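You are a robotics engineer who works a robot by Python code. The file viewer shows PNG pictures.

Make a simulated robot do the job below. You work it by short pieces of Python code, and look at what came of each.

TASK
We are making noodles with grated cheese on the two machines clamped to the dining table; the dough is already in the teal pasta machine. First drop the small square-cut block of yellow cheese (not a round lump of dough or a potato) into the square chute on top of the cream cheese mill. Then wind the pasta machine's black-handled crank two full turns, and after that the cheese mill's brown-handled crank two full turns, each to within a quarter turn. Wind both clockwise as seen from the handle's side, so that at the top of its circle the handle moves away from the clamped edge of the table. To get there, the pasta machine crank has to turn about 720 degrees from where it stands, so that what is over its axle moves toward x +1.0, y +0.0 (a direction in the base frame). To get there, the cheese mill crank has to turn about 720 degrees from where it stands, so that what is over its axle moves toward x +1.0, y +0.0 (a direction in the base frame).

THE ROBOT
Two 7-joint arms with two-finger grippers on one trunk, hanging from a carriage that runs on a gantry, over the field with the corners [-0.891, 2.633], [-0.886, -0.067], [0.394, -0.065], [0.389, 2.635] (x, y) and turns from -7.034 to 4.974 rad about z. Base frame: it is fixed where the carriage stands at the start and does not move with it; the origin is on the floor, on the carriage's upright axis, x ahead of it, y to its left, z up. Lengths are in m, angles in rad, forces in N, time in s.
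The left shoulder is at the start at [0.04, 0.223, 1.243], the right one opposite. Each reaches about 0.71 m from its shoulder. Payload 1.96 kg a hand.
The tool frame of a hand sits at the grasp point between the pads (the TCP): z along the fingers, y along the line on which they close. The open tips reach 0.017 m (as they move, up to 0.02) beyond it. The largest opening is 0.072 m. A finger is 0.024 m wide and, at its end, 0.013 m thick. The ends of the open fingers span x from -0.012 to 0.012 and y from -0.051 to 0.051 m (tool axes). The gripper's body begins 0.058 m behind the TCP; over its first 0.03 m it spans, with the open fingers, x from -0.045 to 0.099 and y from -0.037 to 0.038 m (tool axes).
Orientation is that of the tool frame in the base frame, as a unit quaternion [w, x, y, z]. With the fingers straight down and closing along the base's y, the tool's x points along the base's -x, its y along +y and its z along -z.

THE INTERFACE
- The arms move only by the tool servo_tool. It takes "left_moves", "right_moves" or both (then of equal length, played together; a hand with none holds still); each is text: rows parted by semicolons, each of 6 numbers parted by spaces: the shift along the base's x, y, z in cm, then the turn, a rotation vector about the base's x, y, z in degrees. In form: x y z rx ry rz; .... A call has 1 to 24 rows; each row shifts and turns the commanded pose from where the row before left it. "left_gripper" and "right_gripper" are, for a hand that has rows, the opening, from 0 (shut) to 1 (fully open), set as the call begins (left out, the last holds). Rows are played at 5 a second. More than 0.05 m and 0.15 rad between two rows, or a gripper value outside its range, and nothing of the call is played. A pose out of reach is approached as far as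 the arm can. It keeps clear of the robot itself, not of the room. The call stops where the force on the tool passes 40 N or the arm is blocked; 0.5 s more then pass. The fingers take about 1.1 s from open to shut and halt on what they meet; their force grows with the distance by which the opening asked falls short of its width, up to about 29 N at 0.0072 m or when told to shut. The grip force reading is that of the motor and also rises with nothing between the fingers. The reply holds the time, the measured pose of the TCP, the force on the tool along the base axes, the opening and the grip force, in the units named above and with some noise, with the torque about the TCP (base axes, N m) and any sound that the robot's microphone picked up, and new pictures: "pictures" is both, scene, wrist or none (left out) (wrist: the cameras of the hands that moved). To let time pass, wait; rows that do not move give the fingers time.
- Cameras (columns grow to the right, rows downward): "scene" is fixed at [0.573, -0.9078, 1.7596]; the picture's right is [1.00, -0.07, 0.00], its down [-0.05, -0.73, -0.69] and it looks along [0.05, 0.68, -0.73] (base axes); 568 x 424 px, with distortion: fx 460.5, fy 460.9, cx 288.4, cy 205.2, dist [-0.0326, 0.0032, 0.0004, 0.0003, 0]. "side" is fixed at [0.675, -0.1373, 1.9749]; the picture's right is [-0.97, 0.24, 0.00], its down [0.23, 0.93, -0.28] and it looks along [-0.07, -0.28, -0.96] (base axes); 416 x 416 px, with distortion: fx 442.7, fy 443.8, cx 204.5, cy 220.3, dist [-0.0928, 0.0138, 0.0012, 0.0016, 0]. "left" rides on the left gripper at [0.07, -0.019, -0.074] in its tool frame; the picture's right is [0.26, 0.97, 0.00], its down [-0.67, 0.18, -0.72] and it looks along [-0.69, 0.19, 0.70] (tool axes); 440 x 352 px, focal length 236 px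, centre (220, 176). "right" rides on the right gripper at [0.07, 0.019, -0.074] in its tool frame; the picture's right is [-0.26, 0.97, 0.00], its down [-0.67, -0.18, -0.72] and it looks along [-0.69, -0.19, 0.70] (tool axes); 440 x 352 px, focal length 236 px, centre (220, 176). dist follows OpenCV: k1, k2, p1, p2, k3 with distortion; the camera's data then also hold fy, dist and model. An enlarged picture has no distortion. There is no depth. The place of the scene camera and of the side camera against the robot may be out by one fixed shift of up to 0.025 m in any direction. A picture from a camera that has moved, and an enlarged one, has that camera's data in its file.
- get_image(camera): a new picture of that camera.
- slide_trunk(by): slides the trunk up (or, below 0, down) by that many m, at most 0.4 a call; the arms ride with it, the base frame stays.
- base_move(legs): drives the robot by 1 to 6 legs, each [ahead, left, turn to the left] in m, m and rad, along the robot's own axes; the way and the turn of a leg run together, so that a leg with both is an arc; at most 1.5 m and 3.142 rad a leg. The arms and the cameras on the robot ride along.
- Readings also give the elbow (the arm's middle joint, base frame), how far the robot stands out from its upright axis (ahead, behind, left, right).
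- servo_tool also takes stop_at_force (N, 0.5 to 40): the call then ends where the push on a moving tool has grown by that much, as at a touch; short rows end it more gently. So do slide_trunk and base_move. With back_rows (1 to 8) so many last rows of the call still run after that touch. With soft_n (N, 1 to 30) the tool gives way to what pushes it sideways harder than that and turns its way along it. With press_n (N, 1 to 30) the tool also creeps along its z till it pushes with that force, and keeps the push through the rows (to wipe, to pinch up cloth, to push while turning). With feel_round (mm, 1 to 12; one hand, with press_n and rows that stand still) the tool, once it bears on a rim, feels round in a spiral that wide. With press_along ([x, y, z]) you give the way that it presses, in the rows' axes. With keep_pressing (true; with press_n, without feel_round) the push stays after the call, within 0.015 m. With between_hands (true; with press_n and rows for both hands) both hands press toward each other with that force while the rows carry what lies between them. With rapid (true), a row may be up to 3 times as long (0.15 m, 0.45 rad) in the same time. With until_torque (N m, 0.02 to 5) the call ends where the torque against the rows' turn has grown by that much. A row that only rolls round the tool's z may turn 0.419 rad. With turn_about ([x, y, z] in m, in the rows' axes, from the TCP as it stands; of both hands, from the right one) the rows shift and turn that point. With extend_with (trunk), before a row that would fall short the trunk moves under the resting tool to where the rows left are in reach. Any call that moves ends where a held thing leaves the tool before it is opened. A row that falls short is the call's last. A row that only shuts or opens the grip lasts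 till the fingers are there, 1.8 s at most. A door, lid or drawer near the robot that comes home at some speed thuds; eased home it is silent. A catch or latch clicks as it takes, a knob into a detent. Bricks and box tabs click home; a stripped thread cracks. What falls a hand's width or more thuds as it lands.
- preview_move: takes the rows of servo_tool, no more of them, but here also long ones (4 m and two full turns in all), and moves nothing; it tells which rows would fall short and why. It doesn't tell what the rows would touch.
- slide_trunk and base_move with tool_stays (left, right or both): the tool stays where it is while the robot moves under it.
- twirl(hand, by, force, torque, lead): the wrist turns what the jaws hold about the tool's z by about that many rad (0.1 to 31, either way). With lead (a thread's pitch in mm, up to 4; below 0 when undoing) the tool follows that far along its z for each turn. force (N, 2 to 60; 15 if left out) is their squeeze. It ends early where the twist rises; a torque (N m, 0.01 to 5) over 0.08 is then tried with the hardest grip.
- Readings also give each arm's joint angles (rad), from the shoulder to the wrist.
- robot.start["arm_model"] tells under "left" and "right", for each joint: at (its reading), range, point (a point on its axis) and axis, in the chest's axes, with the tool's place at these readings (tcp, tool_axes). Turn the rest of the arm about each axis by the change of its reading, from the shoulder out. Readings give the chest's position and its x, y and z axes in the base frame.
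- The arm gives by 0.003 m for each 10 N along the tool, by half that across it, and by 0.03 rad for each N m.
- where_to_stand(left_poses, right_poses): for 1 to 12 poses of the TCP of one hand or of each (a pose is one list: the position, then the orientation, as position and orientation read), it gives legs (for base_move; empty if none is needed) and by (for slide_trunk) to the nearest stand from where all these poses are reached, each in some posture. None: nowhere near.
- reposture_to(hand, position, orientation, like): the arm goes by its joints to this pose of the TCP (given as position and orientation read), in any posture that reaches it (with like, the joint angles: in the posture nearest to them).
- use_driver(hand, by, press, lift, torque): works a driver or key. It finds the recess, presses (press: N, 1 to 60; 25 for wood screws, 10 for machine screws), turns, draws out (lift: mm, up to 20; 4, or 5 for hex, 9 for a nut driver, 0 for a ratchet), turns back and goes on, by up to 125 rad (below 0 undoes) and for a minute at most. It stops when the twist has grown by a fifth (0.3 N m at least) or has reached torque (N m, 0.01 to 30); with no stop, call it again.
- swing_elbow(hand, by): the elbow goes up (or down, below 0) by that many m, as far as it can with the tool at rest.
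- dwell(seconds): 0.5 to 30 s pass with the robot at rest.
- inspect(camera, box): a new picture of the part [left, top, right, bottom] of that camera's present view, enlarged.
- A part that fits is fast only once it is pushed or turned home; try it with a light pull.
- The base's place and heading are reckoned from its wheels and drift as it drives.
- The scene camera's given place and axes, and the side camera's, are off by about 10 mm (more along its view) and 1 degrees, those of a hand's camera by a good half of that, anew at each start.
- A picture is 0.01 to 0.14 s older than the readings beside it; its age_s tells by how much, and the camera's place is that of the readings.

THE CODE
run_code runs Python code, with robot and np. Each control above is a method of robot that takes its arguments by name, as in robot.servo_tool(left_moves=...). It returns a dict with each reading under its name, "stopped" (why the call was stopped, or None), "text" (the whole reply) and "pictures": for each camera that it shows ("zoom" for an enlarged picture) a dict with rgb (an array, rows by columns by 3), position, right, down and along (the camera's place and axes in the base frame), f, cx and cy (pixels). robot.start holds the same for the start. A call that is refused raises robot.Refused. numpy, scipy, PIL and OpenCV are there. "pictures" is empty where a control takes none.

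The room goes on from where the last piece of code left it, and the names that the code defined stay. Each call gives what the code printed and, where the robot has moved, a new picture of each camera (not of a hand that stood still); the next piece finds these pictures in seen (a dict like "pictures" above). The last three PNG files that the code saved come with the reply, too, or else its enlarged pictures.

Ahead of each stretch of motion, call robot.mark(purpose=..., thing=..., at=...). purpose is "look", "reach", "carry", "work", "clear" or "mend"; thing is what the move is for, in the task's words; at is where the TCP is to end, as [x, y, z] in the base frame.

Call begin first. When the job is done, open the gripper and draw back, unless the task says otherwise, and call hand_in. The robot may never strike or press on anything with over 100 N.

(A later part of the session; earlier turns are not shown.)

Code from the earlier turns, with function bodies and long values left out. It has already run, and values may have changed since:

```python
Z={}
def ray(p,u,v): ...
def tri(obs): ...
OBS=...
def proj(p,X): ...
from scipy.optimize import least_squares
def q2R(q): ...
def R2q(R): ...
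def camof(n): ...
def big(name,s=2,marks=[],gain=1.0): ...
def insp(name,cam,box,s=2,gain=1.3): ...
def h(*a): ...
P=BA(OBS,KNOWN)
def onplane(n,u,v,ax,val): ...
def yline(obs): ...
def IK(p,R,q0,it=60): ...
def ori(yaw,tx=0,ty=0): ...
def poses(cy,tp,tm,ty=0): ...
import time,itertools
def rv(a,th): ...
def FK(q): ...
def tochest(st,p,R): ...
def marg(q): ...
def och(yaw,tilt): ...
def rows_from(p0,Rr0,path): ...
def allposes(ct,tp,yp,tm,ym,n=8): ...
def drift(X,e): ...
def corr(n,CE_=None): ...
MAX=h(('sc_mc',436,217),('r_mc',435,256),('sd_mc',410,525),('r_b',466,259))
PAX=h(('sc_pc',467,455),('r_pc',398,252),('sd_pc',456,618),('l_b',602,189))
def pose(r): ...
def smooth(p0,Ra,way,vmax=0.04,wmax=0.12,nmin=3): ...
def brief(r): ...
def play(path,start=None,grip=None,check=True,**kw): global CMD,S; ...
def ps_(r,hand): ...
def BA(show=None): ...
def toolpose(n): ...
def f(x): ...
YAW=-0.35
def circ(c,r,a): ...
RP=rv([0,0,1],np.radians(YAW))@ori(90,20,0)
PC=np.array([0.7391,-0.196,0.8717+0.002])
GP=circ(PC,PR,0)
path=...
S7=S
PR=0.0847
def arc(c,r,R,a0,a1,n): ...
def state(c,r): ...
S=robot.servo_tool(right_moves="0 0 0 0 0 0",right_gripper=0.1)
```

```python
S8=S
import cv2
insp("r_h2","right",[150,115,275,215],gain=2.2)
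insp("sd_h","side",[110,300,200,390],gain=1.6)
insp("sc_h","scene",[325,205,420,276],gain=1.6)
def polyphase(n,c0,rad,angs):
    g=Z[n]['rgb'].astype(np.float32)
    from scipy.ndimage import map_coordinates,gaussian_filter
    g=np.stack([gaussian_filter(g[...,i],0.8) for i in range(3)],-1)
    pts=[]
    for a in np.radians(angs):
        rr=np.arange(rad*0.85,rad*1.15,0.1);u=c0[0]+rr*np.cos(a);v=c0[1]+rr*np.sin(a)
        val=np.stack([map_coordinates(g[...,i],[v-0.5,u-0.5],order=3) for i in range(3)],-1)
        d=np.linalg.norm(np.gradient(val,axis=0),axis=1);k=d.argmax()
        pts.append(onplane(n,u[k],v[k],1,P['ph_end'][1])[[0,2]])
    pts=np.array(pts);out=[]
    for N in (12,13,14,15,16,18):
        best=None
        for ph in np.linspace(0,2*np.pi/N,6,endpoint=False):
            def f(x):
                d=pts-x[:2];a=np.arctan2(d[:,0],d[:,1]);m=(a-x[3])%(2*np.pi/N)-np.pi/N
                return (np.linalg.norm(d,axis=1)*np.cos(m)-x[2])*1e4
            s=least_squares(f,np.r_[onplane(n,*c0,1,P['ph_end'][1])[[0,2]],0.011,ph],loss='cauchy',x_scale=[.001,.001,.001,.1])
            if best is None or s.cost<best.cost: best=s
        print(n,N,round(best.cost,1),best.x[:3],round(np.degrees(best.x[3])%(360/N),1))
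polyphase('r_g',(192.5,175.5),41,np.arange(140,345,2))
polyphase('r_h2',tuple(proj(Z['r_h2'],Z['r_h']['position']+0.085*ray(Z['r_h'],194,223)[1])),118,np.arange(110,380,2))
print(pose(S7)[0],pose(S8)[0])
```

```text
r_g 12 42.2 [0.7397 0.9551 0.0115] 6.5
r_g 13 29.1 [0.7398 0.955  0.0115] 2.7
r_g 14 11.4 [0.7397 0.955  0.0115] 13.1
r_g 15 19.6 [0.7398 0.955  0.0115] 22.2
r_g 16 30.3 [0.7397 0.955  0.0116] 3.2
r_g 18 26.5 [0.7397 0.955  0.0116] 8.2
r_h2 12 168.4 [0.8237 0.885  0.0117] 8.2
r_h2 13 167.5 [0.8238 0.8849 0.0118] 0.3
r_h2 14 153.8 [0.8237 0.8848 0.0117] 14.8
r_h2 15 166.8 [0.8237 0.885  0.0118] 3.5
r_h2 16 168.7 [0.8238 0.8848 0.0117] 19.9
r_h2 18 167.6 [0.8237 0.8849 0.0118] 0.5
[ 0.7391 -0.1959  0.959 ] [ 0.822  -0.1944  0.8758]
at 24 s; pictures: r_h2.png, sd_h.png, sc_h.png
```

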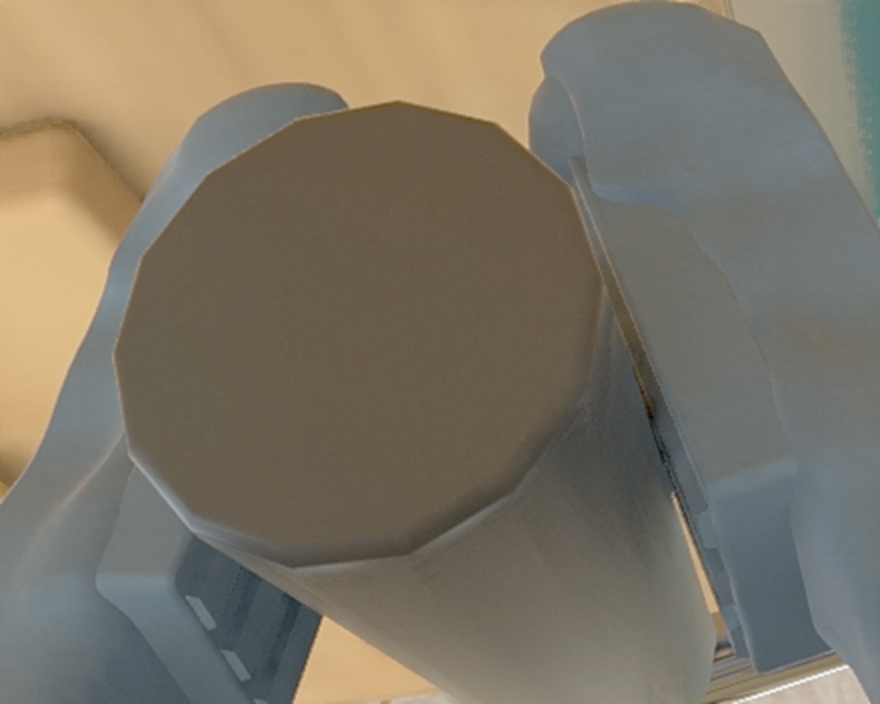

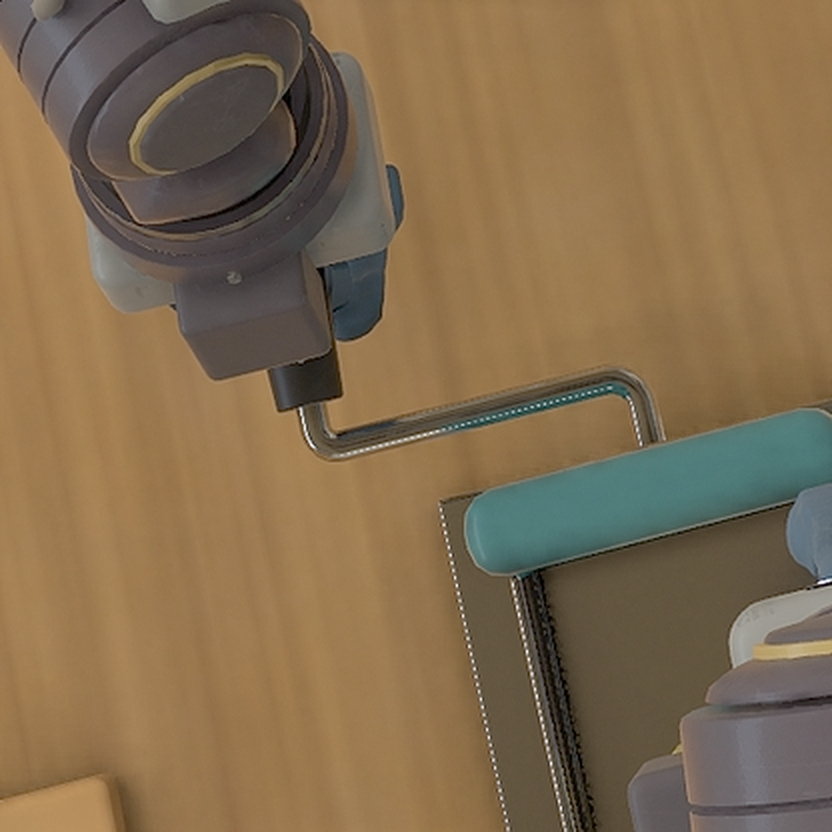

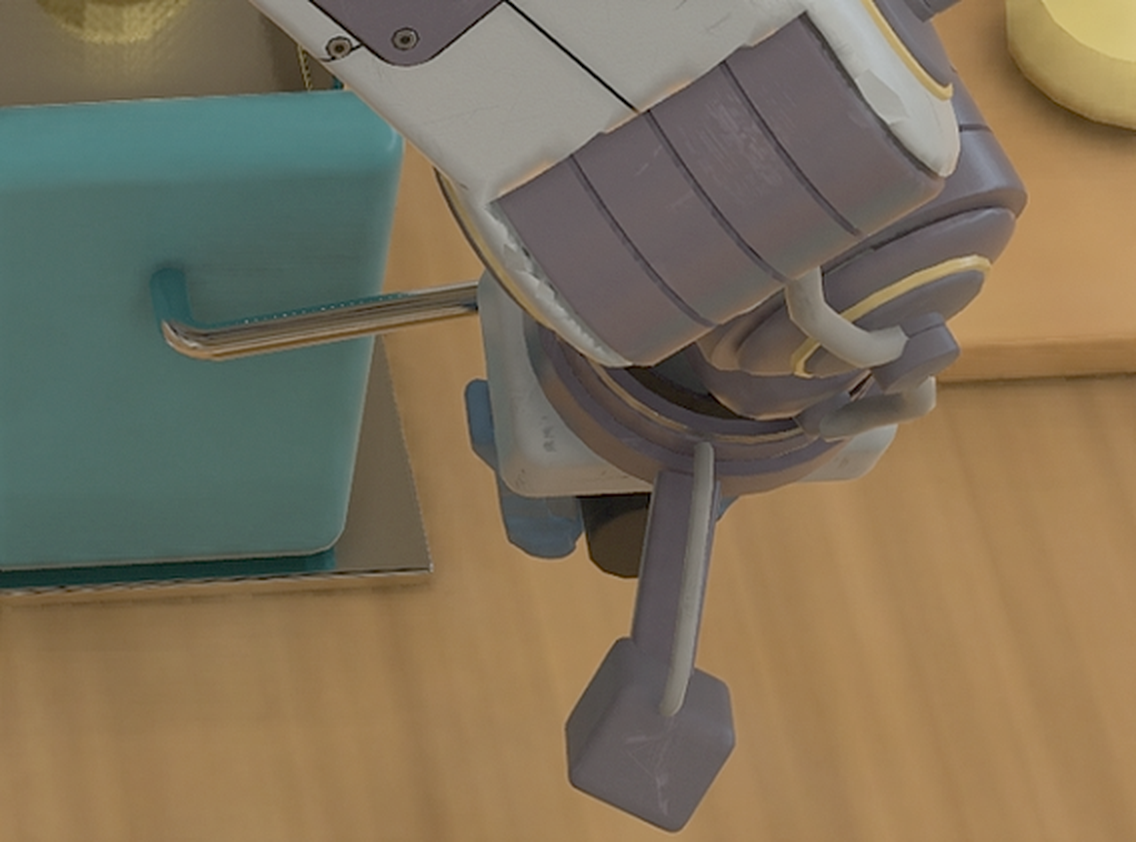

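```python
PA=np.array([0.7390,-0.196,0.871])
c=PA-[0,0,0.009]
robot.mark(purpose="work",thing="pasta machine's black-handled crank",at=GP.round(3).tolist())
path=[(circ(c,PR,np.radians(a)),RP) for a in (81.5,81.5,83,87,92,95)]
play(path,start=CMD,grip=0.0);state(c,PR);S9=S
insp("r_i","right",[150,115,275,215],gain=2.2)
def handle_fit(n,c0,rad=118,y=None,angs=np.arange(150,340,2)):
    from scipy.ndimage import map_coordinates,gaussian_filter
    y=P['ph_end'][1] if y is None else y
    g=Z[n]['rgb'].astype(np.float32);g=np.stack([gaussian_filter(g[...,i],0.8) for i in range(3)],-1)
    pts=[]
    for a in np.radians(angs):
        rr=np.arange(rad*0.6,rad*1.3,0.1);u=c0[0]+rr*np.cos(a);v=c0[1]+rr*np.sin(a)
        val=np.stack([map_coordinates(g[...,i],[v-0.5,u-0.5],order=1) for i in range(3)],-1)
        d=np.linalg.norm(np.gradient(val,axis=0),axis=1);k0=np.argmax(d>0.25);k=k0+d[k0:k0+25].argmax()
        pts.append(onplane(n,u[k],v[k],1,y)[[0,2]])
    pts=np.array(pts);N=14;best=None
    for ph in np.linspace(0,2*np.pi/N,6,endpoint=False):
        def f(x):
            d=pts-x[:2];a=np.arctan2(d[:,0],d[:,1]);m=(a-x[3])%(2*np.pi/N)-np.pi/N
            return (np.linalg.norm(d,axis=1)*np.cos(m)-x[2])*1e4
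        s=least_squares(f,np.r_[onplane(n,*c0,1,y)[[0,2]],0.011,ph],loss='cauchy',x_scale=[.001,.001,.001,.1])
        if best is None or s.cost<best.cost: best=s
    print(n,'cost',round(best.cost,1),best.x[:3],'phase',round(np.degrees(best.x[3])%(360/N),1),'crank',np.degrees(np.arctan2(best.x[0]-PA[0],best.x[1]-PA[2])).round(1))
    return best.x
handle_fit('r_h2',(180,167));handle_fit('r_i',(180,170))
```

```text
t 25.4 stop None p [ 0.8242 -0.195   0.857 ] F [-3.7, 3.0, 9.1] M [0.09, 0.18, -0.04] w 0.0065 g 29.0 q [ 2.14 -0.1  -0.17  1.52 -0.65 -0.53 -1.22] elb [0.6492, -0.2561, 1.2164]
  err [0.0008 0.0015 0.0024] [0.2  0.16 0.38]
  angle 93.4 r 0.0853 Frad -4.2 Ftan -8.9 []
r_h2 cost 12.1 [0.8238 0.8847 0.0115] phase 15.6 crank 80.8
r_i cost 10.1 [0.8247 0.8679 0.0116] phase 1.0 crank 92.1
at 25 s; pictures: scene, right, side, r_i.png
```

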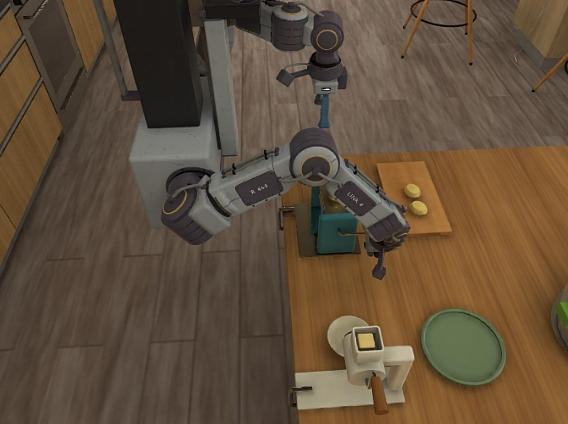

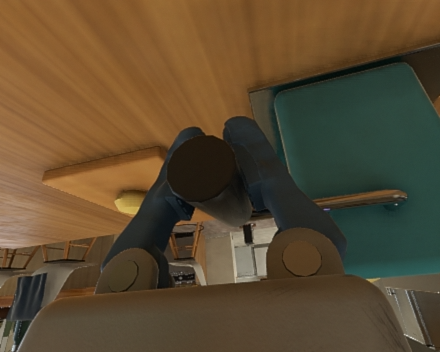

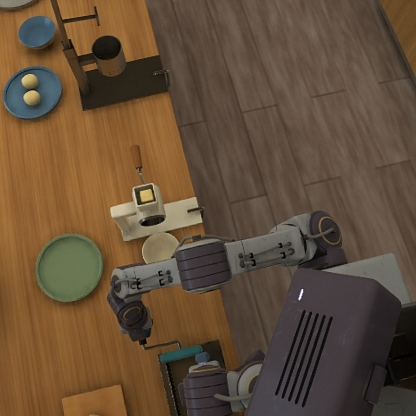

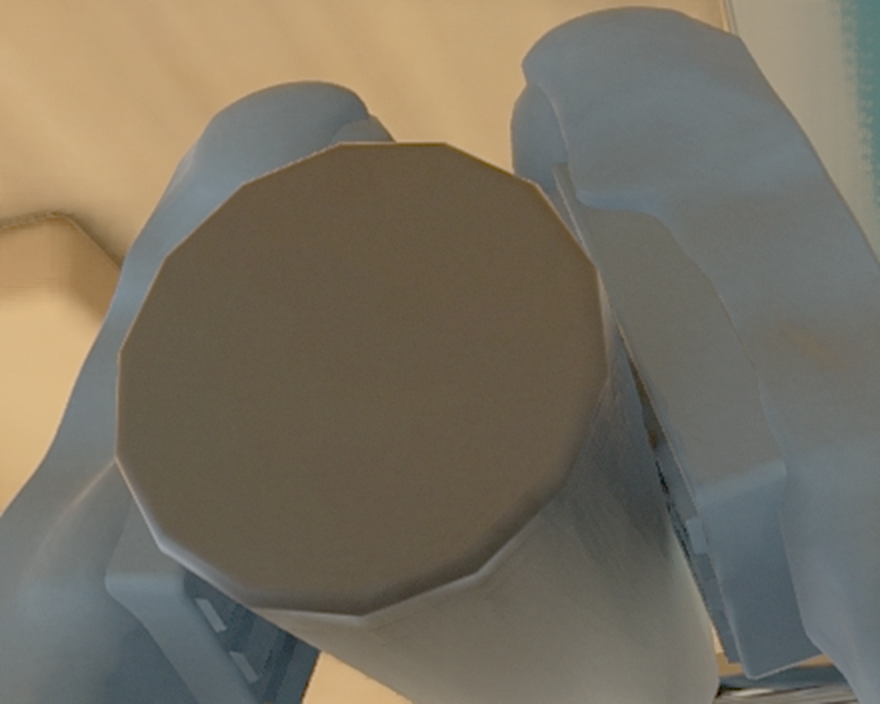

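```python
t9,R9=pose(S9)
o,d=ray(corr('r_i'),356,245);ol=R9.T@(o-t9);dl=R9.T@d
print('pad rear corner',[ (ol+dl*(x-ol[0])/dl[0]).round(4) for x in (0.006,0.008,0.01)])
def alpha(w): return np.radians(15-0.476*(w-8.9))
def slack(w,d): return max(0,(w+(d+13)*2*np.tan(alpha(w))-21.2)/2)
def sim(calls,R,th0,x0,w0,mu,T,ex,ez,step=0.02,every=1):
    # planar quasi-static model, mm and N; calls: (w_cmd,[(x,z)...]) about the axle
    n=len(mu);th=np.full(n,np.radians(th0));X=np.tile(np.array(x0,float),(n,1))+np.c_[ex,ez];w=np.full(n,float(w0));b=np.zeros((2,n));rh=10.3
    V=np.zeros((n,2));vth=np.zeros(n);vw=np.zeros(n);cur=np.array(x0,float);log=[];m=120.;vc=np.zeros(2)
    for wc,pts in calls:
        for p in pts:
            p=np.array(p,float);ns=max(400,int(np.linalg.norm(p-cur)/step));Fm=np.zeros(n);vc=(p-cur)/ns
            for i in range(ns):
                cur=cur+vc;s,c=np.sin(th),np.cos(th);hx=R*s-X[:,0];dd=R*c-X[:,1]
                a=alpha(w);sa,ca=np.sin(a),np.cos(a);Fx=0;Fz=0;tq=0;Ns=0
                rvx=c*vth-V[:,0];rvz=-s*vth-V[:,1]
                for j,sg in enumerate((1,-1)):
                    dist=(sg*hx+w/2)*ca+(dd+13)*sa
                    N=np.maximum(0,40*(rh-dist)-40*(sg*rvx*ca+rvz*sa))*(dist<rh)*(dd>-16)
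                    sl=-sg*sa*rvx+ca*rvz+sg*rh*vth/R
                    b[j]=np.clip(b[j]-40*sl,-mu*N,mu*N);f=np.clip(b[j]-30*sl,-mu*N,mu*N)
                    Fx=Fx+sg*(N*ca-f*sa);Fz=Fz+N*sa+f*ca;tq=tq+sg*rh*f;Ns=Ns+N
                G=29. if wc==0 else np.clip(4.03*(w-wc),-29,29)
                vw+=(Ns/2*(50-dd)/63-G-60*vw)/m;vw=np.clip(vw,-0.03,0.03);w=np.maximum(0,w+vw)
                Fa=3.3*(cur+np.c_[ex,ez]-X);V+=(Fa-np.c_[Fx,Fz]-50*(V-vc))/m;X+=V
                v=vth+(Fx*c-Fz*s+tq/R)/m;vth=np.sign(v)*np.maximum(0,abs(v)-T/m);th+=vth/R
                Fm=np.maximum(Fm,np.hypot(Fa[:,0],Fa[:,1]))
            log.append((wc,np.degrees(th).copy(),dd.copy(),Fm,w.copy(),X[:,1].copy()))
    f=lambda a:"%6.1f %6.1f %6.1f"%(a.min(),a[0],a.max())
    for l in log[::every]: print(l[0],'th',f(l[1]),'| d',f(l[2]),'| F',f(l[3]),'| w',f(l[4]),'| z',f(l[5]))
    return log
rg=np.random.default_rng(0);n=40
mu=np.r_[0.85,rg.uniform(0.6,1.15,n)];T=np.r_[6.5,rg.uniform(4.5,9,n)];ex=np.r_[0,rg.uniform(-1.5,1.5,n)];ez=np.r_[0,rg.uniform(-1.5,1.5,n)]
def pt(R,th,d,sx=0,lead=2.5,rb=0):
    a=np.radians(th);return ((R+rb)*np.sin(a)+lead*np.cos(a)+sx,(R+rb)*np.cos(a)-lead*np.sin(a)-d)
t0=time.time()
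# replay of what was done, as a check of the model
_=sim([(7.2,[pt(84.7,a,-3.5,lead=0) for a in (0,10,20,30,40,50,60,70,80,90)]),(0,[pt(84.7,a,8.5,lead=0) for a in (81.5,95)])],84.7,0,(0,88.2),19,mu,T,ex*0,ez*0)
print(time.time()-t0)
```

```text
pad rear corner [array([ 0.006 ,  0.0137, -0.0171]), array([ 0.008 ,  0.0139, -0.0189]), array([ 0.01  ,  0.0142, -0.0206])]
7.2 th    0.0    0.0    0.0 | d   -3.3   -3.3   -3.3 | F    0.6    0.6    0.6 | w   15.2   15.2   15.2 | z   88.0   88.0   88.0
7.2 th    7.9    9.7    9.7 | d   -2.4   -0.9   -0.9 | F    8.3   10.6   15.1 | w   14.1   14.1   14.7 | z   84.5   84.5   86.3
7.2 th   19.0   19.2   19.2 | d   -0.7   -0.5   -0.5 | F    9.0    9.4   11.8 | w   13.8   13.9   13.9 | z   80.5   80.6   80.8
7.2 th   28.4   28.6   28.8 | d   -0.8   -0.1    0.3 | F    8.9    9.7   10.9 | w   13.5   13.7   14.0 | z   74.2   74.7   75.2
7.2 th   35.7   38.1   38.3 | d   -0.8   -0.1    0.6 | F    8.9    9.6   16.6 | w   13.3   13.7   13.9 | z   66.2   67.0   69.4
7.2 th   44.8   45.7   46.2 | d   -0.4    0.8    2.1 | F   12.6   14.1   17.6 | w   12.6   13.2   13.7 | z   57.4   58.4   59.2
7.2 th   53.5   54.4   55.0 | d    1.3    2.5    3.8 | F   13.3   14.8   17.8 | w   11.8   12.4   12.9 | z   45.7   46.8   47.6
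7.2 th   62.3   63.2   63.8 | d    3.1    4.2    5.5 | F   13.3   14.8   17.8 | w   10.9   11.5   12.1 | z   33.0   33.9   34.8
7.2 th   71.0   72.0   72.7 | d    4.8    6.0    7.2 | F   12.3   13.7   16.6 | w   10.0   10.6   11.2 | z   19.3   20.1   21.0
7.2 th   79.8   80.9   81.6 | d    6.6    7.7    8.9 | F    9.8   11.2   14.0 | w    9.1    9.7   10.3 | z    5.0    5.7    6.5
0 th   79.9   80.9   81.6 | d    6.8    7.9    9.1 | F    5.9    8.1   10.8 | w    6.2    7.4    8.4 | z    4.7    5.5    6.3
0 th   90.9   92.0   92.7 | d    8.6    9.8   11.1 | F    7.1   10.4   14.3 | w    4.1    5.6    6.8 | z  -13.8  -12.8  -11.6
1.021378517150879
at 25 s; pictures: none, as the robot has not moved
```

```python
Rp=84.7
def callA(R,a0,a1,d0,n):  # firm, handle rolls inward
    return (0,[pt(R,a,d0+0.18*(a-a0),lead=3.2) for a in np.linspace(a0,a1,n+1)[1:]])
def callB(R,a0,d0,a1=215,w=26,dr=-7):
    L=[pt(R,a0,d0,lead=1),pt(R,a0,d0-2,lead=0),pt(R,a0,(d0+dr)/2,sx=-1.5,lead=0),pt(R,a0,dr,sx=-slack(w,dr),lead=0)]
    for a in np.linspace(a0,a1,9)[1:]:
        d=min(dr+0.18*(a-a0),0.5);L.append(pt(R,a,d,sx=-slack(w,d),lead=2))
    return (w,L)
def callC(R,a0,a1,w=13.5,n=17):
    L=[]
    for a in np.linspace(a0,a1,n+1)[1:]:
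        m=(a-200)%360+200
        L.append(pt(R,a,np.interp(m,[215,270,330,420],[1,-1,-3.5,-3.5]),lead=2.5,rb=np.interp(m,[370,420],[0,2])))
    return (w,L)
t0=time.time()
calls=[callA(Rp,92,128,10,4),callB(Rp,128,16.5,dr=-8),callC(Rp,215,415),callA(Rp,415,495,-3,8),callB(Rp,495,11.4,575),callC(Rp,575,722,n=12)]
_=sim(calls,Rp,92,(84.4,-15),6,mu,T,ex,ez)
print(time.time()-t0)
```

```text
.1   14.5 | w    0.0    0.0    0.0 | z  -59.7  -57.4  -54.3
0 th  119.4  127.5  128.0 | d   17.2   18.9   30.8 | F    5.6    7.8   12.7 | w    0.0    0.0    0.0 | z  -72.4  -70.5  -68.1
26 th  119.4  127.5  128.0 | d   16.6   17.8   30.2 | F    5.2    7.1   12.2 | w   12.0   12.0   12.0 | z  -71.9  -69.4  -68.0
26 th  119.4  127.5  128.0 | d   13.8   15.0   26.3 | F    0.0    0.0    5.2 | w   24.0   24.0   24.0 | z  -68.1  -66.6  -65.2
26 th  119.4  127.5  128.0 | d    3.5    4.8   17.2 | F    0.1    0.1    6.0 | w   26.0   26.0   26.3 | z  -59.2  -56.4  -55.0
26 th  119.4  127.5  128.0 | d   -8.6   -7.4    7.0 | F    0.0    0.4   17.4 | w   26.0   26.0   27.1 | z  -49.7  -44.2  -42.7
26 th  130.0  137.8  139.1 | d   -5.7   -4.4    8.9 | F    5.2    6.8   25.1 | w   26.4   26.6   28.0 | z  -63.3  -58.3  -56.8
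26 th  141.6  148.8  150.1 | d   -3.8   -2.5   10.7 | F    5.7    7.3   32.0 | w   26.5   26.7   28.2 | z  -77.1  -69.9  -68.6
26 th  153.6  159.7  161.1 | d   -1.9   -0.6   12.6 | F    6.0    8.0   38.2 | w   26.5   26.8   28.1 | z  -88.5  -78.8  -77.7
26 th  168.0  170.7  172.0 | d    0.1    1.3    6.7 | F    6.2    8.6   40.0 | w   26.5   26.7   27.3 | z  -89.8  -84.9  -83.9
26 th  179.9  181.6  182.8 | d    0.8    2.7    5.3 | F    7.9   11.1   23.3 | w   26.5   26.7   27.1 | z  -90.0  -87.4  -85.4
26 th  191.4  192.8  193.9 | d   -0.1    1.8    4.4 | F    6.5   10.5   17.5 | w   26.5   26.6   26.9 | z  -86.9  -84.4  -82.6
26 th  202.5  203.8  204.9 | d   -0.8    1.2    3.6 | F    5.7    8.7   13.9 | w   26.4   26.6   26.8 | z  -80.9  -78.7  -77.0
26 th  213.2  214.6  215.8 | d   -1.5    0.6    3.1 | F    5.3    7.8   11.7 | w   26.4   26.5   26.7 | z  -72.4  -70.3  -68.6
13.5 th  225.8  227.5  228.7 | d   -0.7    1.3    3.7 | F    5.5    7.4   11.3 | w   13.9   14.6   15.3 | z  -60.5  -58.5  -57.4
13.5 th  237.0  239.0  240.6 | d   -1.6    0.8    3.1 | F    5.5    8.2   11.9 | w   13.9   14.8   15.7 | z  -46.0  -44.4  -43.2
13.5 th  248.0  250.5  252.5 | d   -3.1   -0.1    2.8 | F    5.6    8.4   12.8 | w   13.9   15.1   16.3 | z  -30.0  -28.3  -27.1
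13.5 th  258.8  261.5  264.5 | d   -5.1   -1.4    2.7 | F    6.2    8.8   13.2 | w   14.0   15.7   17.0 | z  -12.9  -11.1   -9.8
13.5 th  269.6  272.2  276.3 | d   -7.0   -3.3    2.3 | F    7.2    9.3   14.1 | w   14.1   16.4   17.7 | z    4.7    6.5    8.1
13.5 th  280.6  283.0  287.5 | d   -9.0   -5.2    0.9 | F    7.6   10.1   15.9 | w   14.7   17.1   18.4 | z   22.1   24.2   26.1
13.5 th  291.8  293.9  298.2 | d  -11.0   -7.1   -0.9 | F    7.9   12.5   19.9 | w   15.5   17.8   19.0 | z   38.9   41.4   43.7
13.5 th  303.2  305.0  308.8 | d  -12.9   -9.1   -2.8 | F    7.7   16.8   26.2 | w   16.2   18.4   19.6 | z   54.8   57.7   60.3
13.5 th  315.0  317.5  320.4 | d  -14.5   -9.3   -3.8 | F    9.1   21.7   33.6 | w   16.6   18.5   20.1 | z   68.2   71.7   74.9
13.5 th  328.1  331.2  333.6 | d  -14.1   -6.8   -3.1 | F    8.0   19.1   37.4 | w   16.3   17.6   20.0 | z   77.8   81.0   86.2
13.5 th  341.6  344.7  346.9 | d  -11.4   -3.6   -2.0 | F    7.0   13.8   34.1 | w   15.9   16.5   19.2 | z   83.8   85.2   92.2
13.5 th  354.7  356.9  358.7 | d   -4.4   -2.8   -1.5 | F    6.6    8.3   27.1 | w   15.7   16.2   16.8 | z   86.1   87.4   89.0
13.5 th  366.7  368.9  370.4 | d   -4.2   -2.7   -1.4 | F    3.2    8.2   11.5 | w   15.7   16.2   16.7 | z   85.2   86.4   88.0
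13.5 th  378.3  380.5  381.9 | d   -4.5   -2.9   -1.4 | F    3.3    8.8   11.9 | w   15.6   16.2   16.8 | z   81.2   82.2   84.2
13.5 th  389.7  391.4  392.9 | d   -4.8   -3.0   -1.3 | F    7.4    9.5   13.2 | w   15.6   16.3   17.0 | z   73.8   75.3   77.0
13.5 th  401.3  402.7  404.3 | d   -4.7   -2.7   -0.9 | F    8.2   10.7   14.2 | w   15.4   16.2   16.9 | z   63.4   64.9   66.7
13.5 th  412.5  414.2  415.6 | d   -4.3   -2.2    0.0 | F    8.9   11.9   15.6 | w   15.1   16.0   16.7 | z   50.3   51.8   53.5
0 th  422.6  424.5  425.9 | d   -2.4   -0.3    2.0 | F   10.2   12.6   16.9 | w   12.0   13.5   14.7 | z   35.1   36.8   38.9
0 th  432.7  434.4  435.7 | d   -0.6    1.6    3.9 | F    8.3   10.7   15.3 | w   10.7   12.3   13.7 | z   19.5   21.2   23.3
0 th  442.7  444.4  445.6 | d    1.3    3.5    5.8 | F    8.2   10.5   15.2 | w    9.2   11.0   12.5 | z    3.2    4.9    7.1
0 th  452.8  454.3  455.4 | d    3.1    5.3    7.7 | F    8.3   10.3   15.1 | w    7.6    9.6   11.2 | z  -13.3  -11.7   -9.4
0 th  463.0  464.3  465.2 | d    5.0    7.2    9.6 | F    8.0   10.2   14.9 | w    5.8    8.0    9.8 | z  -29.9  -28.1  -25.6
0 th  473.2  474.3  475.1 | d    6.9    9.1   11.5 | F    7.7   10.2   15.1 | w    3.7    6.3    8.3 | z  -46.0  -43.9  -41.2
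0 th  483.3  484.3  484.9 | d    8.7   11.0   13.4 | F    7.4   10.4   15.8 | w    1.3    4.3    6.6 | z  -61.0  -58.7  -55.8
0 th  493.6  494.3  494.8 | d   10.6   12.9   15.3 | F    7.1   10.7   16.5 | w    0.0    2.0    4.7 | z  -74.8  -72.0  -68.9
26 th  493.9  494.5  495.1 | d   11.2   12.6   14.3 | F    6.8   10.4   16.2 | w   12.0   14.0   16.7 | z  -73.8  -72.0  -70.6
26 th  493.9  494.5  495.1 | d    8.5    9.9   11.3 | F    0.0    0.0    4.4 | w   24.0   25.9   26.0 | z  -70.8  -69.3  -67.9
26 th  493.9  494.5  495.1 | d    1.3    2.7    4.1 | F    0.1    0.1    0.1 | w   26.0   26.0   26.0 | z  -63.5  -62.1  -60.7
26 th  493.9  494.5  495.1 | d   -7.9   -6.4   -3.5 | F    0.0    0.7    8.8 | w   26.0   26.1   26.6 | z  -55.6  -53.0  -51.5
26 th  502.6  504.3  505.4 | d   -5.1   -4.2   -1.8 | F    4.9    6.5   12.7 | w   26.4   26.6   27.3 | z  -66.5  -64.6  -63.0
26 th  512.6  514.3  515.4 | d   -3.4   -2.4   -0.0 | F    5.3    6.8   13.6 | w   26.5   26.7   27.3 | z  -76.0  -73.9  -72.5
26 th  522.6  524.4  525.5 | d   -1.6   -0.7    1.8 | F    5.5    7.2   14.3 | w   26.5   26.7   27.2 | z  -83.2  -80.9  -79.8
26 th  532.8  534.4  535.6 | d    0.1    1.1    3.5 | F    5.7    7.5   14.8 | w   26.5   26.7   27.1 | z  -87.8  -85.4  -84.4
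26 th  542.8  544.3  545.5 | d    0.5    2.4    5.2 | F    7.3   10.3   16.9 | w   26.5   26.7   27.0 | z  -89.6  -86.9  -85.0
26 th  553.2  554.6  555.7 | d   -0.2    1.7    4.2 | F    6.3    9.9   15.9 | w   26.4   26.6   26.8 | z  -86.1  -83.7  -81.9
26 th  563.3  564.7  565.8 | d   -0.9    1.1    3.6 | F    5.6    8.5   13.5 | w   26.4   26.6   26.7 | z  -80.3  -78.1  -76.4
26 th  573.2  574.6  575.8 | d   -1.5    0.6    3.1 | F    5.3    7.7   11.6 | w   26.4   26.5   26.7 | z  -72.4  -70.3  -68.6
13.5 th  586.4  587.9  589.2 | d   -0.7    1.3    3.7 | F    5.5    7.4   11.4 | w   13.9   14.6   15.4 | z  -60.0  -58.1  -56.9
13.5 th  598.0  599.9  601.6 | d   -1.7    0.7    3.1 | F    5.5    8.2   11.9 | w   13.9   14.8   15.8 | z  -44.8  -43.2  -41.9
13.5 th  609.3  611.9  614.0 | d   -3.4   -0.2    2.8 | F    5.7    8.5   12.9 | w   13.9   15.2   16.4 | z  -27.9  -26.2  -25.0
13.5 th  620.5  623.3  626.4 | d   -5.4   -1.7    2.6 | F    6.3    8.9   13.4 | w   14.0   15.8   17.2 | z  -10.1   -8.2   -6.9
13.5 th  631.8  634.4  638.7 | d   -7.5   -3.7    2.1 | F    7.4    9.4   14.4 | w   14.2   16.5   17.9 | z    8.4   10.2   11.8
13.5 th  643.3  645.6  650.0 | d   -9.5   -5.7    0.3 | F    7.6   10.6   16.6 | w   15.0   17.3   18.6 | z   26.3   28.6   30.5
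13.5 th  655.0  657.1  661.1 | d  -11.5   -7.7   -1.7 | F    7.9   13.6   21.6 | w   15.8   18.0   19.2 | z   43.6   46.3   48.6
13.5 th  667.0  668.7  672.2 | d  -13.5   -9.7   -3.6 | F    8.1   18.7   28.6 | w   16.5   18.6   19.8 | z   59.7   62.7   65.3
13.5 th  679.7  682.7  685.5 | d  -14.6   -8.4   -3.5 | F    8.5   21.8   35.3 | w   16.5   18.2   20.1 | z   72.1   75.7   79.2
13.5 th  693.8  696.5  698.7 | d  -12.9   -5.8   -2.8 | F    7.9   17.2   37.5 | w   16.2   17.3   19.6 | z   80.7   83.5   89.3
13.5 th  708.0  709.7  711.9 | d   -5.0   -3.0   -1.8 | F    7.1   12.0   31.3 | w   15.8   16.3   17.0 | z   85.3   86.4   88.6
13.5 th  720.6  722.9  724.6 | d   -4.2   -2.8   -1.5 | F    5.2    8.7   11.9 | w   15.7   16.2   16.7 | z   86.1   87.4   88.9
6.50606894493103
at 25 s; pictures: none, as the robot has not moved
```

```python
def callB(R,a0,d0,a1=240,w=31,dr=-7.5,n=10):
    L=[pt(R,a0,d0,lead=0.5),pt(R,a0,d0-3,lead=0),pt(R,a0,(d0+dr)/2-1,sx=-2,lead=0),pt(R,a0,dr,sx=-slack(w,dr)+1.5,lead=0)]
    for a in np.linspace(a0,a1,n+1)[1:]:
        m=a%360
        d=min(dr+0.18*(a-a0),0+0.15*max(0,m-190));L.append(pt(R,a,d,sx=-slack(w,d),lead=2))
    return (w,L)
def callC(R,a0,a1,w=10.5,n=15):
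    L=[]
    for a in np.linspace(a0,a1,n+1)[1:]:
        m=(a-200)%360+200
        L.append(pt(R,a,np.interp(m,[240,255,305,360,420],[7.5,7.5,-0.5,-1.5,-3]),lead=2.5,rb=np.interp(m,[370,420],[0,2.5])))
    return (w,L)
calls=[callA(Rp,92,120,9.5,3),callB(Rp,120,16),callC(Rp,240,415),callA(Rp,415,485,-1,7),callB(Rp,485,12.5,600)]
_=sim(calls,Rp,92,(84.4,-13),6,mu,T,ex,ez)
```

```text
0 th  100.2  100.9  101.5 | d   10.1   11.9   13.7 | F    7.7   10.3   15.1 | w    1.0    3.2    5.2 | z  -29.7  -28.0  -25.5
0 th  109.5  110.2  110.7 | d   11.9   13.7   15.5 | F    7.7   10.2   15.1 | w    0.0    1.0    3.2 | z  -45.2  -43.0  -40.3
0 th  118.7  119.8  120.6 | d   13.7   15.5   17.3 | F    7.3   10.1   14.9 | w    0.0    0.0    1.0 | z  -60.1  -57.5  -54.4
31 th  119.2  120.0  120.6 | d   15.2   16.5   18.1 | F    6.4    8.8   14.5 | w   12.0   12.0   13.0 | z  -60.3  -58.8  -57.4
31 th  119.2  120.0  120.6 | d   11.8   13.0   14.6 | F    0.0    0.0    0.0 | w   24.0   24.0   25.0 | z  -56.8  -55.3  -53.9
31 th  119.2  120.0  120.6 | d    2.0    3.3    4.9 | F    0.1    0.1    0.1 | w   31.0   31.0   31.0 | z  -47.1  -45.6  -44.2
31 th  119.2  120.0  120.6 | d   -8.7   -7.5   -5.9 | F    0.0    0.0    0.0 | w   31.0   31.0   31.0 | z  -36.3  -34.8  -33.4
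31 th  127.5  129.7  131.6 | d   -4.7   -1.6    1.1 | F    6.5    8.4   10.5 | w   31.6   31.8   32.0 | z  -53.8  -52.4  -50.8
31 th  139.6  141.8  143.8 | d   -2.5    0.5    3.2 | F    7.7   10.4   12.9 | w   31.7   32.0   32.2 | z  -68.7  -67.1  -65.4
31 th  151.9  154.1  156.0 | d   -0.4    2.6    5.3 | F    8.3   12.2   16.2 | w   31.7   32.0   32.3 | z  -80.7  -78.8  -76.7
31 th  164.3  166.3  167.9 | d    1.6    4.0    7.0 | F   10.5   16.0   21.8 | w   31.7   32.0   32.4 | z  -88.7  -86.3  -84.1
31 th  177.3  179.2  180.4 | d    0.3    2.2    5.2 | F    8.2   14.5   24.9 | w   31.5   31.7   32.1 | z  -89.9  -86.9  -85.0
31 th  190.1  191.6  192.7 | d   -0.4    1.6    4.1 | F    6.5   10.5   18.4 | w   31.5   31.6   31.9 | z  -87.0  -84.6  -82.8
31 th  202.3  203.6  204.8 | d    0.6    2.6    5.0 | F    5.7    8.6   13.6 | w   31.4   31.5   31.7 | z  -82.4  -80.2  -78.5
31 th  214.1  215.5  216.8 | d    1.5    3.7    6.2 | F    5.2    7.6   11.4 | w   31.4   31.5   31.7 | z  -74.7  -72.7  -71.0
31 th  225.6  227.2  228.6 | d    2.4    4.8    7.5 | F    5.2    7.1   10.2 | w   31.4   31.5   31.7 | z  -64.2  -62.3  -60.7
31 th  236.6  238.6  240.4 | d    2.5    5.5    8.5 | F    5.3    7.3   10.0 | w   31.4   31.5   31.7 | z  -51.5  -49.6  -48.0
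10.5 th  249.3  251.6  253.0 | d    4.2    7.0    9.3 | F    5.6    7.4   11.6 | w   10.8   11.1   12.5 | z  -35.5  -33.7  -32.7
10.5 th  260.4  262.6  264.9 | d    2.3    5.1    8.0 | F    6.1    8.3   13.0 | w   10.9   12.0   13.4 | z  -17.8  -16.0  -14.7
10.5 th  272.0  274.1  277.5 | d    0.2    3.3    7.2 | F    7.0    9.3   14.4 | w   11.0   12.9   14.3 | z    1.0    2.8    4.3
10.5 th  283.7  285.9  290.2 | d   -1.8    1.8    7.1 | F    8.2   10.1   15.8 | w   11.2   13.6   15.1 | z   19.3   21.5   23.4
10.5 th  295.4  298.6  302.5 | d   -3.9    1.5    6.2 | F    8.1   10.6   17.3 | w   11.5   13.7   16.0 | z   36.7   39.0   40.9
10.5 th  306.9  310.5  313.3 | d   -5.5    1.0    4.6 | F    8.3   10.7   19.4 | w   12.3   13.9   16.6 | z   52.0   53.9   56.9
10.5 th  318.2  321.7  323.7 | d   -6.7    0.3    2.9 | F    8.8   10.8   23.4 | w   13.1   14.2   17.0 | z   64.2   66.2   69.9
10.5 th  330.6  333.2  334.8 | d   -4.1    0.1    2.0 | F    9.1   11.0   23.1 | w   13.5   14.3   16.1 | z   73.8   75.5   78.8
10.5 th  342.8  344.8  346.8 | d   -1.8    0.1    1.6 | F    9.5   11.3   17.7 | w   13.7   14.3   15.1 | z   80.1   81.6   83.7
10.5 th  354.5  356.3  359.4 | d   -1.3    0.1    1.6 | F    9.5   11.7   14.6 | w   13.7   14.3   15.0 | z   83.0   84.4   86.0
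10.5 th  366.7  369.8  370.8 | d   -1.6   -0.2    1.2 | F    4.7   11.7   14.6 | w   13.9   14.5   15.1 | z   82.4   83.7   85.0
10.5 th  377.6  381.2  382.3 | d   -2.4   -0.8    0.8 | F    4.9    5.7   14.4 | w   14.0   14.7   15.4 | z   78.5   79.7   81.5
10.5 th  389.0  390.7  393.7 | d   -3.3   -0.8    1.1 | F    4.9   12.7   16.7 | w   13.9   14.7   15.7 | z   71.7   73.6   75.0
10.5 th  400.3  401.8  403.6 | d   -3.6   -0.3    1.5 | F   11.8   15.0   18.5 | w   13.7   14.5   15.9 | z   61.7   63.3   64.9
10.5 th  411.2  413.0  414.3 | d   -1.8    0.2    2.3 | F   13.3   16.3   20.4 | w   13.4   14.3   15.1 | z   49.3   50.8   52.6
0 th  422.1  424.0  425.4 | d    0.3    2.4    4.5 | F   13.1   16.3   20.3 | w   10.3   11.8   13.1 | z   33.0   34.7   36.8
0 th  432.1  433.9  435.3 | d    2.2    4.3    6.4 | F    8.5   11.1   15.9 | w    8.7   10.4   11.9 | z   17.5   19.2   21.3
0 th  442.2  443.9  445.1 | d    4.1    6.2    8.3 | F    8.2   10.7   15.6 | w    7.0    8.9   10.5 | z    1.2    2.9    5.1
0 th  452.3  453.8  454.9 | d    6.0    8.1   10.2 | F    8.3   10.4   15.3 | w    5.1    7.2    9.1 | z  -15.3  -13.7  -11.3
0 th  462.4  463.8  464.7 | d    7.8   10.0   12.1 | F    7.9   10.2   15.0 | w    2.9    5.4    7.4 | z  -32.0  -30.2  -27.6
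0 th  472.6  473.8  474.6 | d    9.7   11.9   14.1 | F    7.4   10.4   15.7 | w    0.4    3.3    5.6 | z  -48.1  -46.0  -43.3
0 th  482.8  483.8  484.5 | d   11.6   13.8   16.0 | F    7.0   10.8   16.6 | w    0.0    0.9    3.6 | z  -63.6  -60.9  -58.0
31 th  483.3  484.1  484.7 | d   12.4   14.0   15.3 | F    6.7   10.5   16.4 | w   12.0   12.9   15.6 | z  -63.0  -61.5  -60.1
31 th  483.3  484.1  484.7 | d    9.0   10.6   12.1 | F    0.0    0.0    3.9 | w   24.0   24.9   27.6 | z  -59.5  -58.1  -56.7
31 th  483.3  484.1  484.7 | d    1.0    2.6    4.1 | F    0.1    0.1    0.1 | w   31.0   31.0   31.0 | z  -51.5  -50.1  -48.7
31 th  483.3  484.1  484.7 | d   -8.0   -6.4   -4.6 | F    0.0    0.0    4.0 | w   31.0   31.0   31.3 | z  -42.5  -41.1  -39.7
31 th  492.6  494.5  496.2 | d   -4.5   -2.1    0.3 | F    6.6    8.4   11.6 | w   31.7   31.9   32.2 | z  -58.5  -57.2  -55.5
31 th  504.2  506.1  507.9 | d   -2.5   -0.1    2.3 | F    7.8   10.2   13.1 | w   31.7   32.0   32.3 | z  -71.8  -70.2  -68.8
31 th  516.0  517.9  519.6 | d   -0.4    1.9    4.3 | F    8.2   11.7   14.7 | w   31.7   32.0   32.2 | z  -82.2  -80.4  -78.7
31 th  527.8  529.6  531.1 | d    1.3    3.4    5.9 | F    9.7   14.4   18.9 | w   31.6   31.9   32.3 | z  -88.8  -86.8  -84.6
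31 th  540.1  541.8  543.0 | d    0.1    2.0    4.8 | F    7.6   13.1   21.8 | w   31.5   31.7   32.0 | z  -89.5  -86.6  -84.8
31 th  552.2  553.6  554.7 | d   -0.2    1.7    4.2 | F    6.3   10.0   17.1 | w   31.4   31.6   31.8 | z  -86.5  -84.1  -82.3
31 th  563.8  565.1  566.3 | d    0.7    2.8    5.2 | F    5.6    8.4   13.1 | w   31.4   31.5   31.7 | z  -81.6  -79.4  -77.7
31 th  575.1  576.5  577.8 | d    1.6    3.9    6.4 | F    5.2    7.5   11.2 | w   31.4   31.5   31.7 | z  -73.9  -71.9  -70.3
31 th  586.1  587.7  589.2 | d    2.4    4.9    7.5 | F    5.2    7.1   10.2 | w   31.4   31.5   31.7 | z  -63.8  -61.8  -60.2
31 th  596.6  598.6  600.4 | d    2.5    5.5    8.5 | F    5.3    7.3   10.0 | w   31.3   31.5   31.7 | z  -51.5  -49.6  -48.0
at 25 s; pictures: none, as the robot has not moved
```

```python
Ry=rv([0,0,1],np.radians(YAW))
def to3(A,pts,R,phi=0):
    M=Ry@rv([0,1,0],np.radians(-phi))
    return [(A+M@np.array([x/1000,0,z/1000]),R) for x,z in pts]
def docall(A,call,R,phi=0,**kw):
    w,pts=call
    play(to3(A,pts,R,phi),start=CMD,grip=min(1,w/72.),**kw)
def handle_now(n,A=None,y=None):
    # locate the handle's end face in the hand camera
    y=P['ph_end'][1] if y is None else y
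    insp(n,"right",[110,60,330,236],gain=2.0)
    t=pose(S)[0]
    big(n,2,marks=[proj(corr(n),np.array([t[0],y,t[2]+d])) for d in (-0.01,-0.005,0,0.005,0.01,0.015)],gain=2.0)
print(CMD[0])
docall(PA,callA(Rp,92,123,10.2,4),RP)
insp("r_j","right",[150,130,275,230],gain=2.2)
x=handle_fit('r_j',(183,180));print('d',x[1]-pose(S)[0][2],'dx',x[0]-pose(S)[0][0])
```

```text
[ 0.8234 -0.1965  0.8546]
t 26.6 stop None p [ 0.8119 -0.1945  0.8099] F [4.6, -0.6, 6.5] M [0.12, 0.2, 0.0] w 0.0017 g 26.3 q [ 2.02 -0.12 -0.18  1.53 -0.62 -0.41 -1.26] elb [0.6619, -0.2534, 1.1901]
  err [0.0036 0.0019 0.0035] [ 0.03 -0.15  0.24]
r_j cost 12.3 [0.8132 0.8274 0.0114] phase 5.2 crank 120.4
d 0.017544918622139583 dx 0.0012891717925515023
at 27 s; pictures: scene, right, side, r_j.png
```

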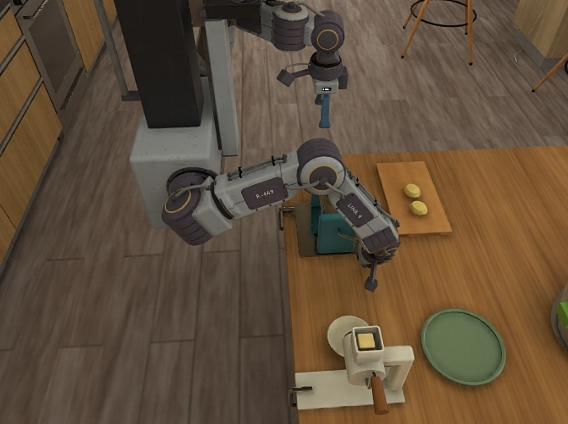

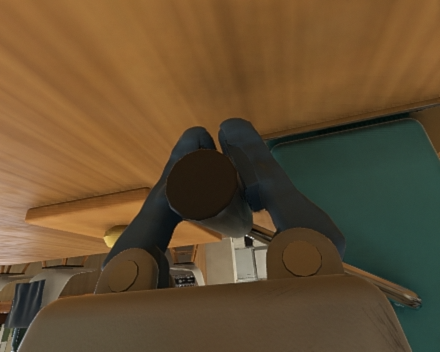

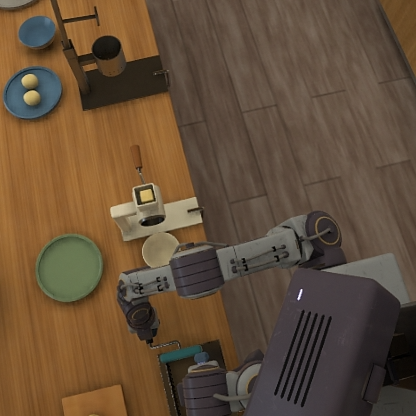

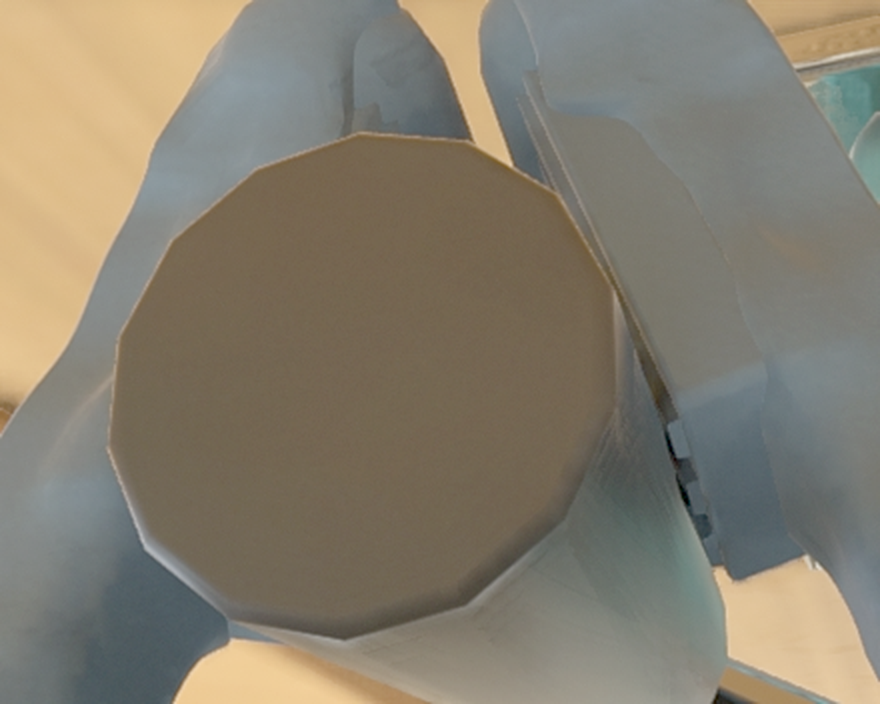

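```python
def callB(R,a0,d0,a1=240,w=31,dr=-7.0,n=11,cap=0.0):
    L=[pt(R,a0,d0,lead=0.5),pt(R,a0,d0-1,lead=0),pt(R,a0,d0-5,lead=0),pt(R,a0,(d0+dr)/2-3,sx=-3,lead=0),pt(R,a0,dr,sx=-slack(w,dr)-0.7,lead=0)]
    wv=np.ones(n);wv[0]=wv[-1]=0.6
    for a in a0+(a1-a0)*np.cumsum(wv)/wv.sum():
        m=a%360
        d=min(dr+0.18*(a-a0),cap+0.15*max(0,m-190));L.append(pt(R,a,d,sx=-slack(w,d),lead=2))
    return (w,L)
robot.mark(purpose="work",thing="pasta machine's black-handled crank",at=GP.round(3).tolist())
docall(PA,callB(Rp,120.5,17.5),RP)
handle_now("r_k")
insp("sc_k","scene",[280,190,400,280],gain=1.3)
```

```text
t 30.3 stop None p [ 0.6626 -0.1938  0.8229] F [7.7, 0.7, -3.1] M [0.0, 0.06, 0.06] w 0.0318 g 2.9 q [ 2.28 -0.18 -0.14  2.28 -0.57  0.01 -1.52] elb [0.6279, -0.2356, 1.252]
  err [0.0045 0.0017 0.    ] [ 0.11 -0.39  0.2 ]
at 30 s; pictures: scene, right, side, r_k.png, sc_k.png
```

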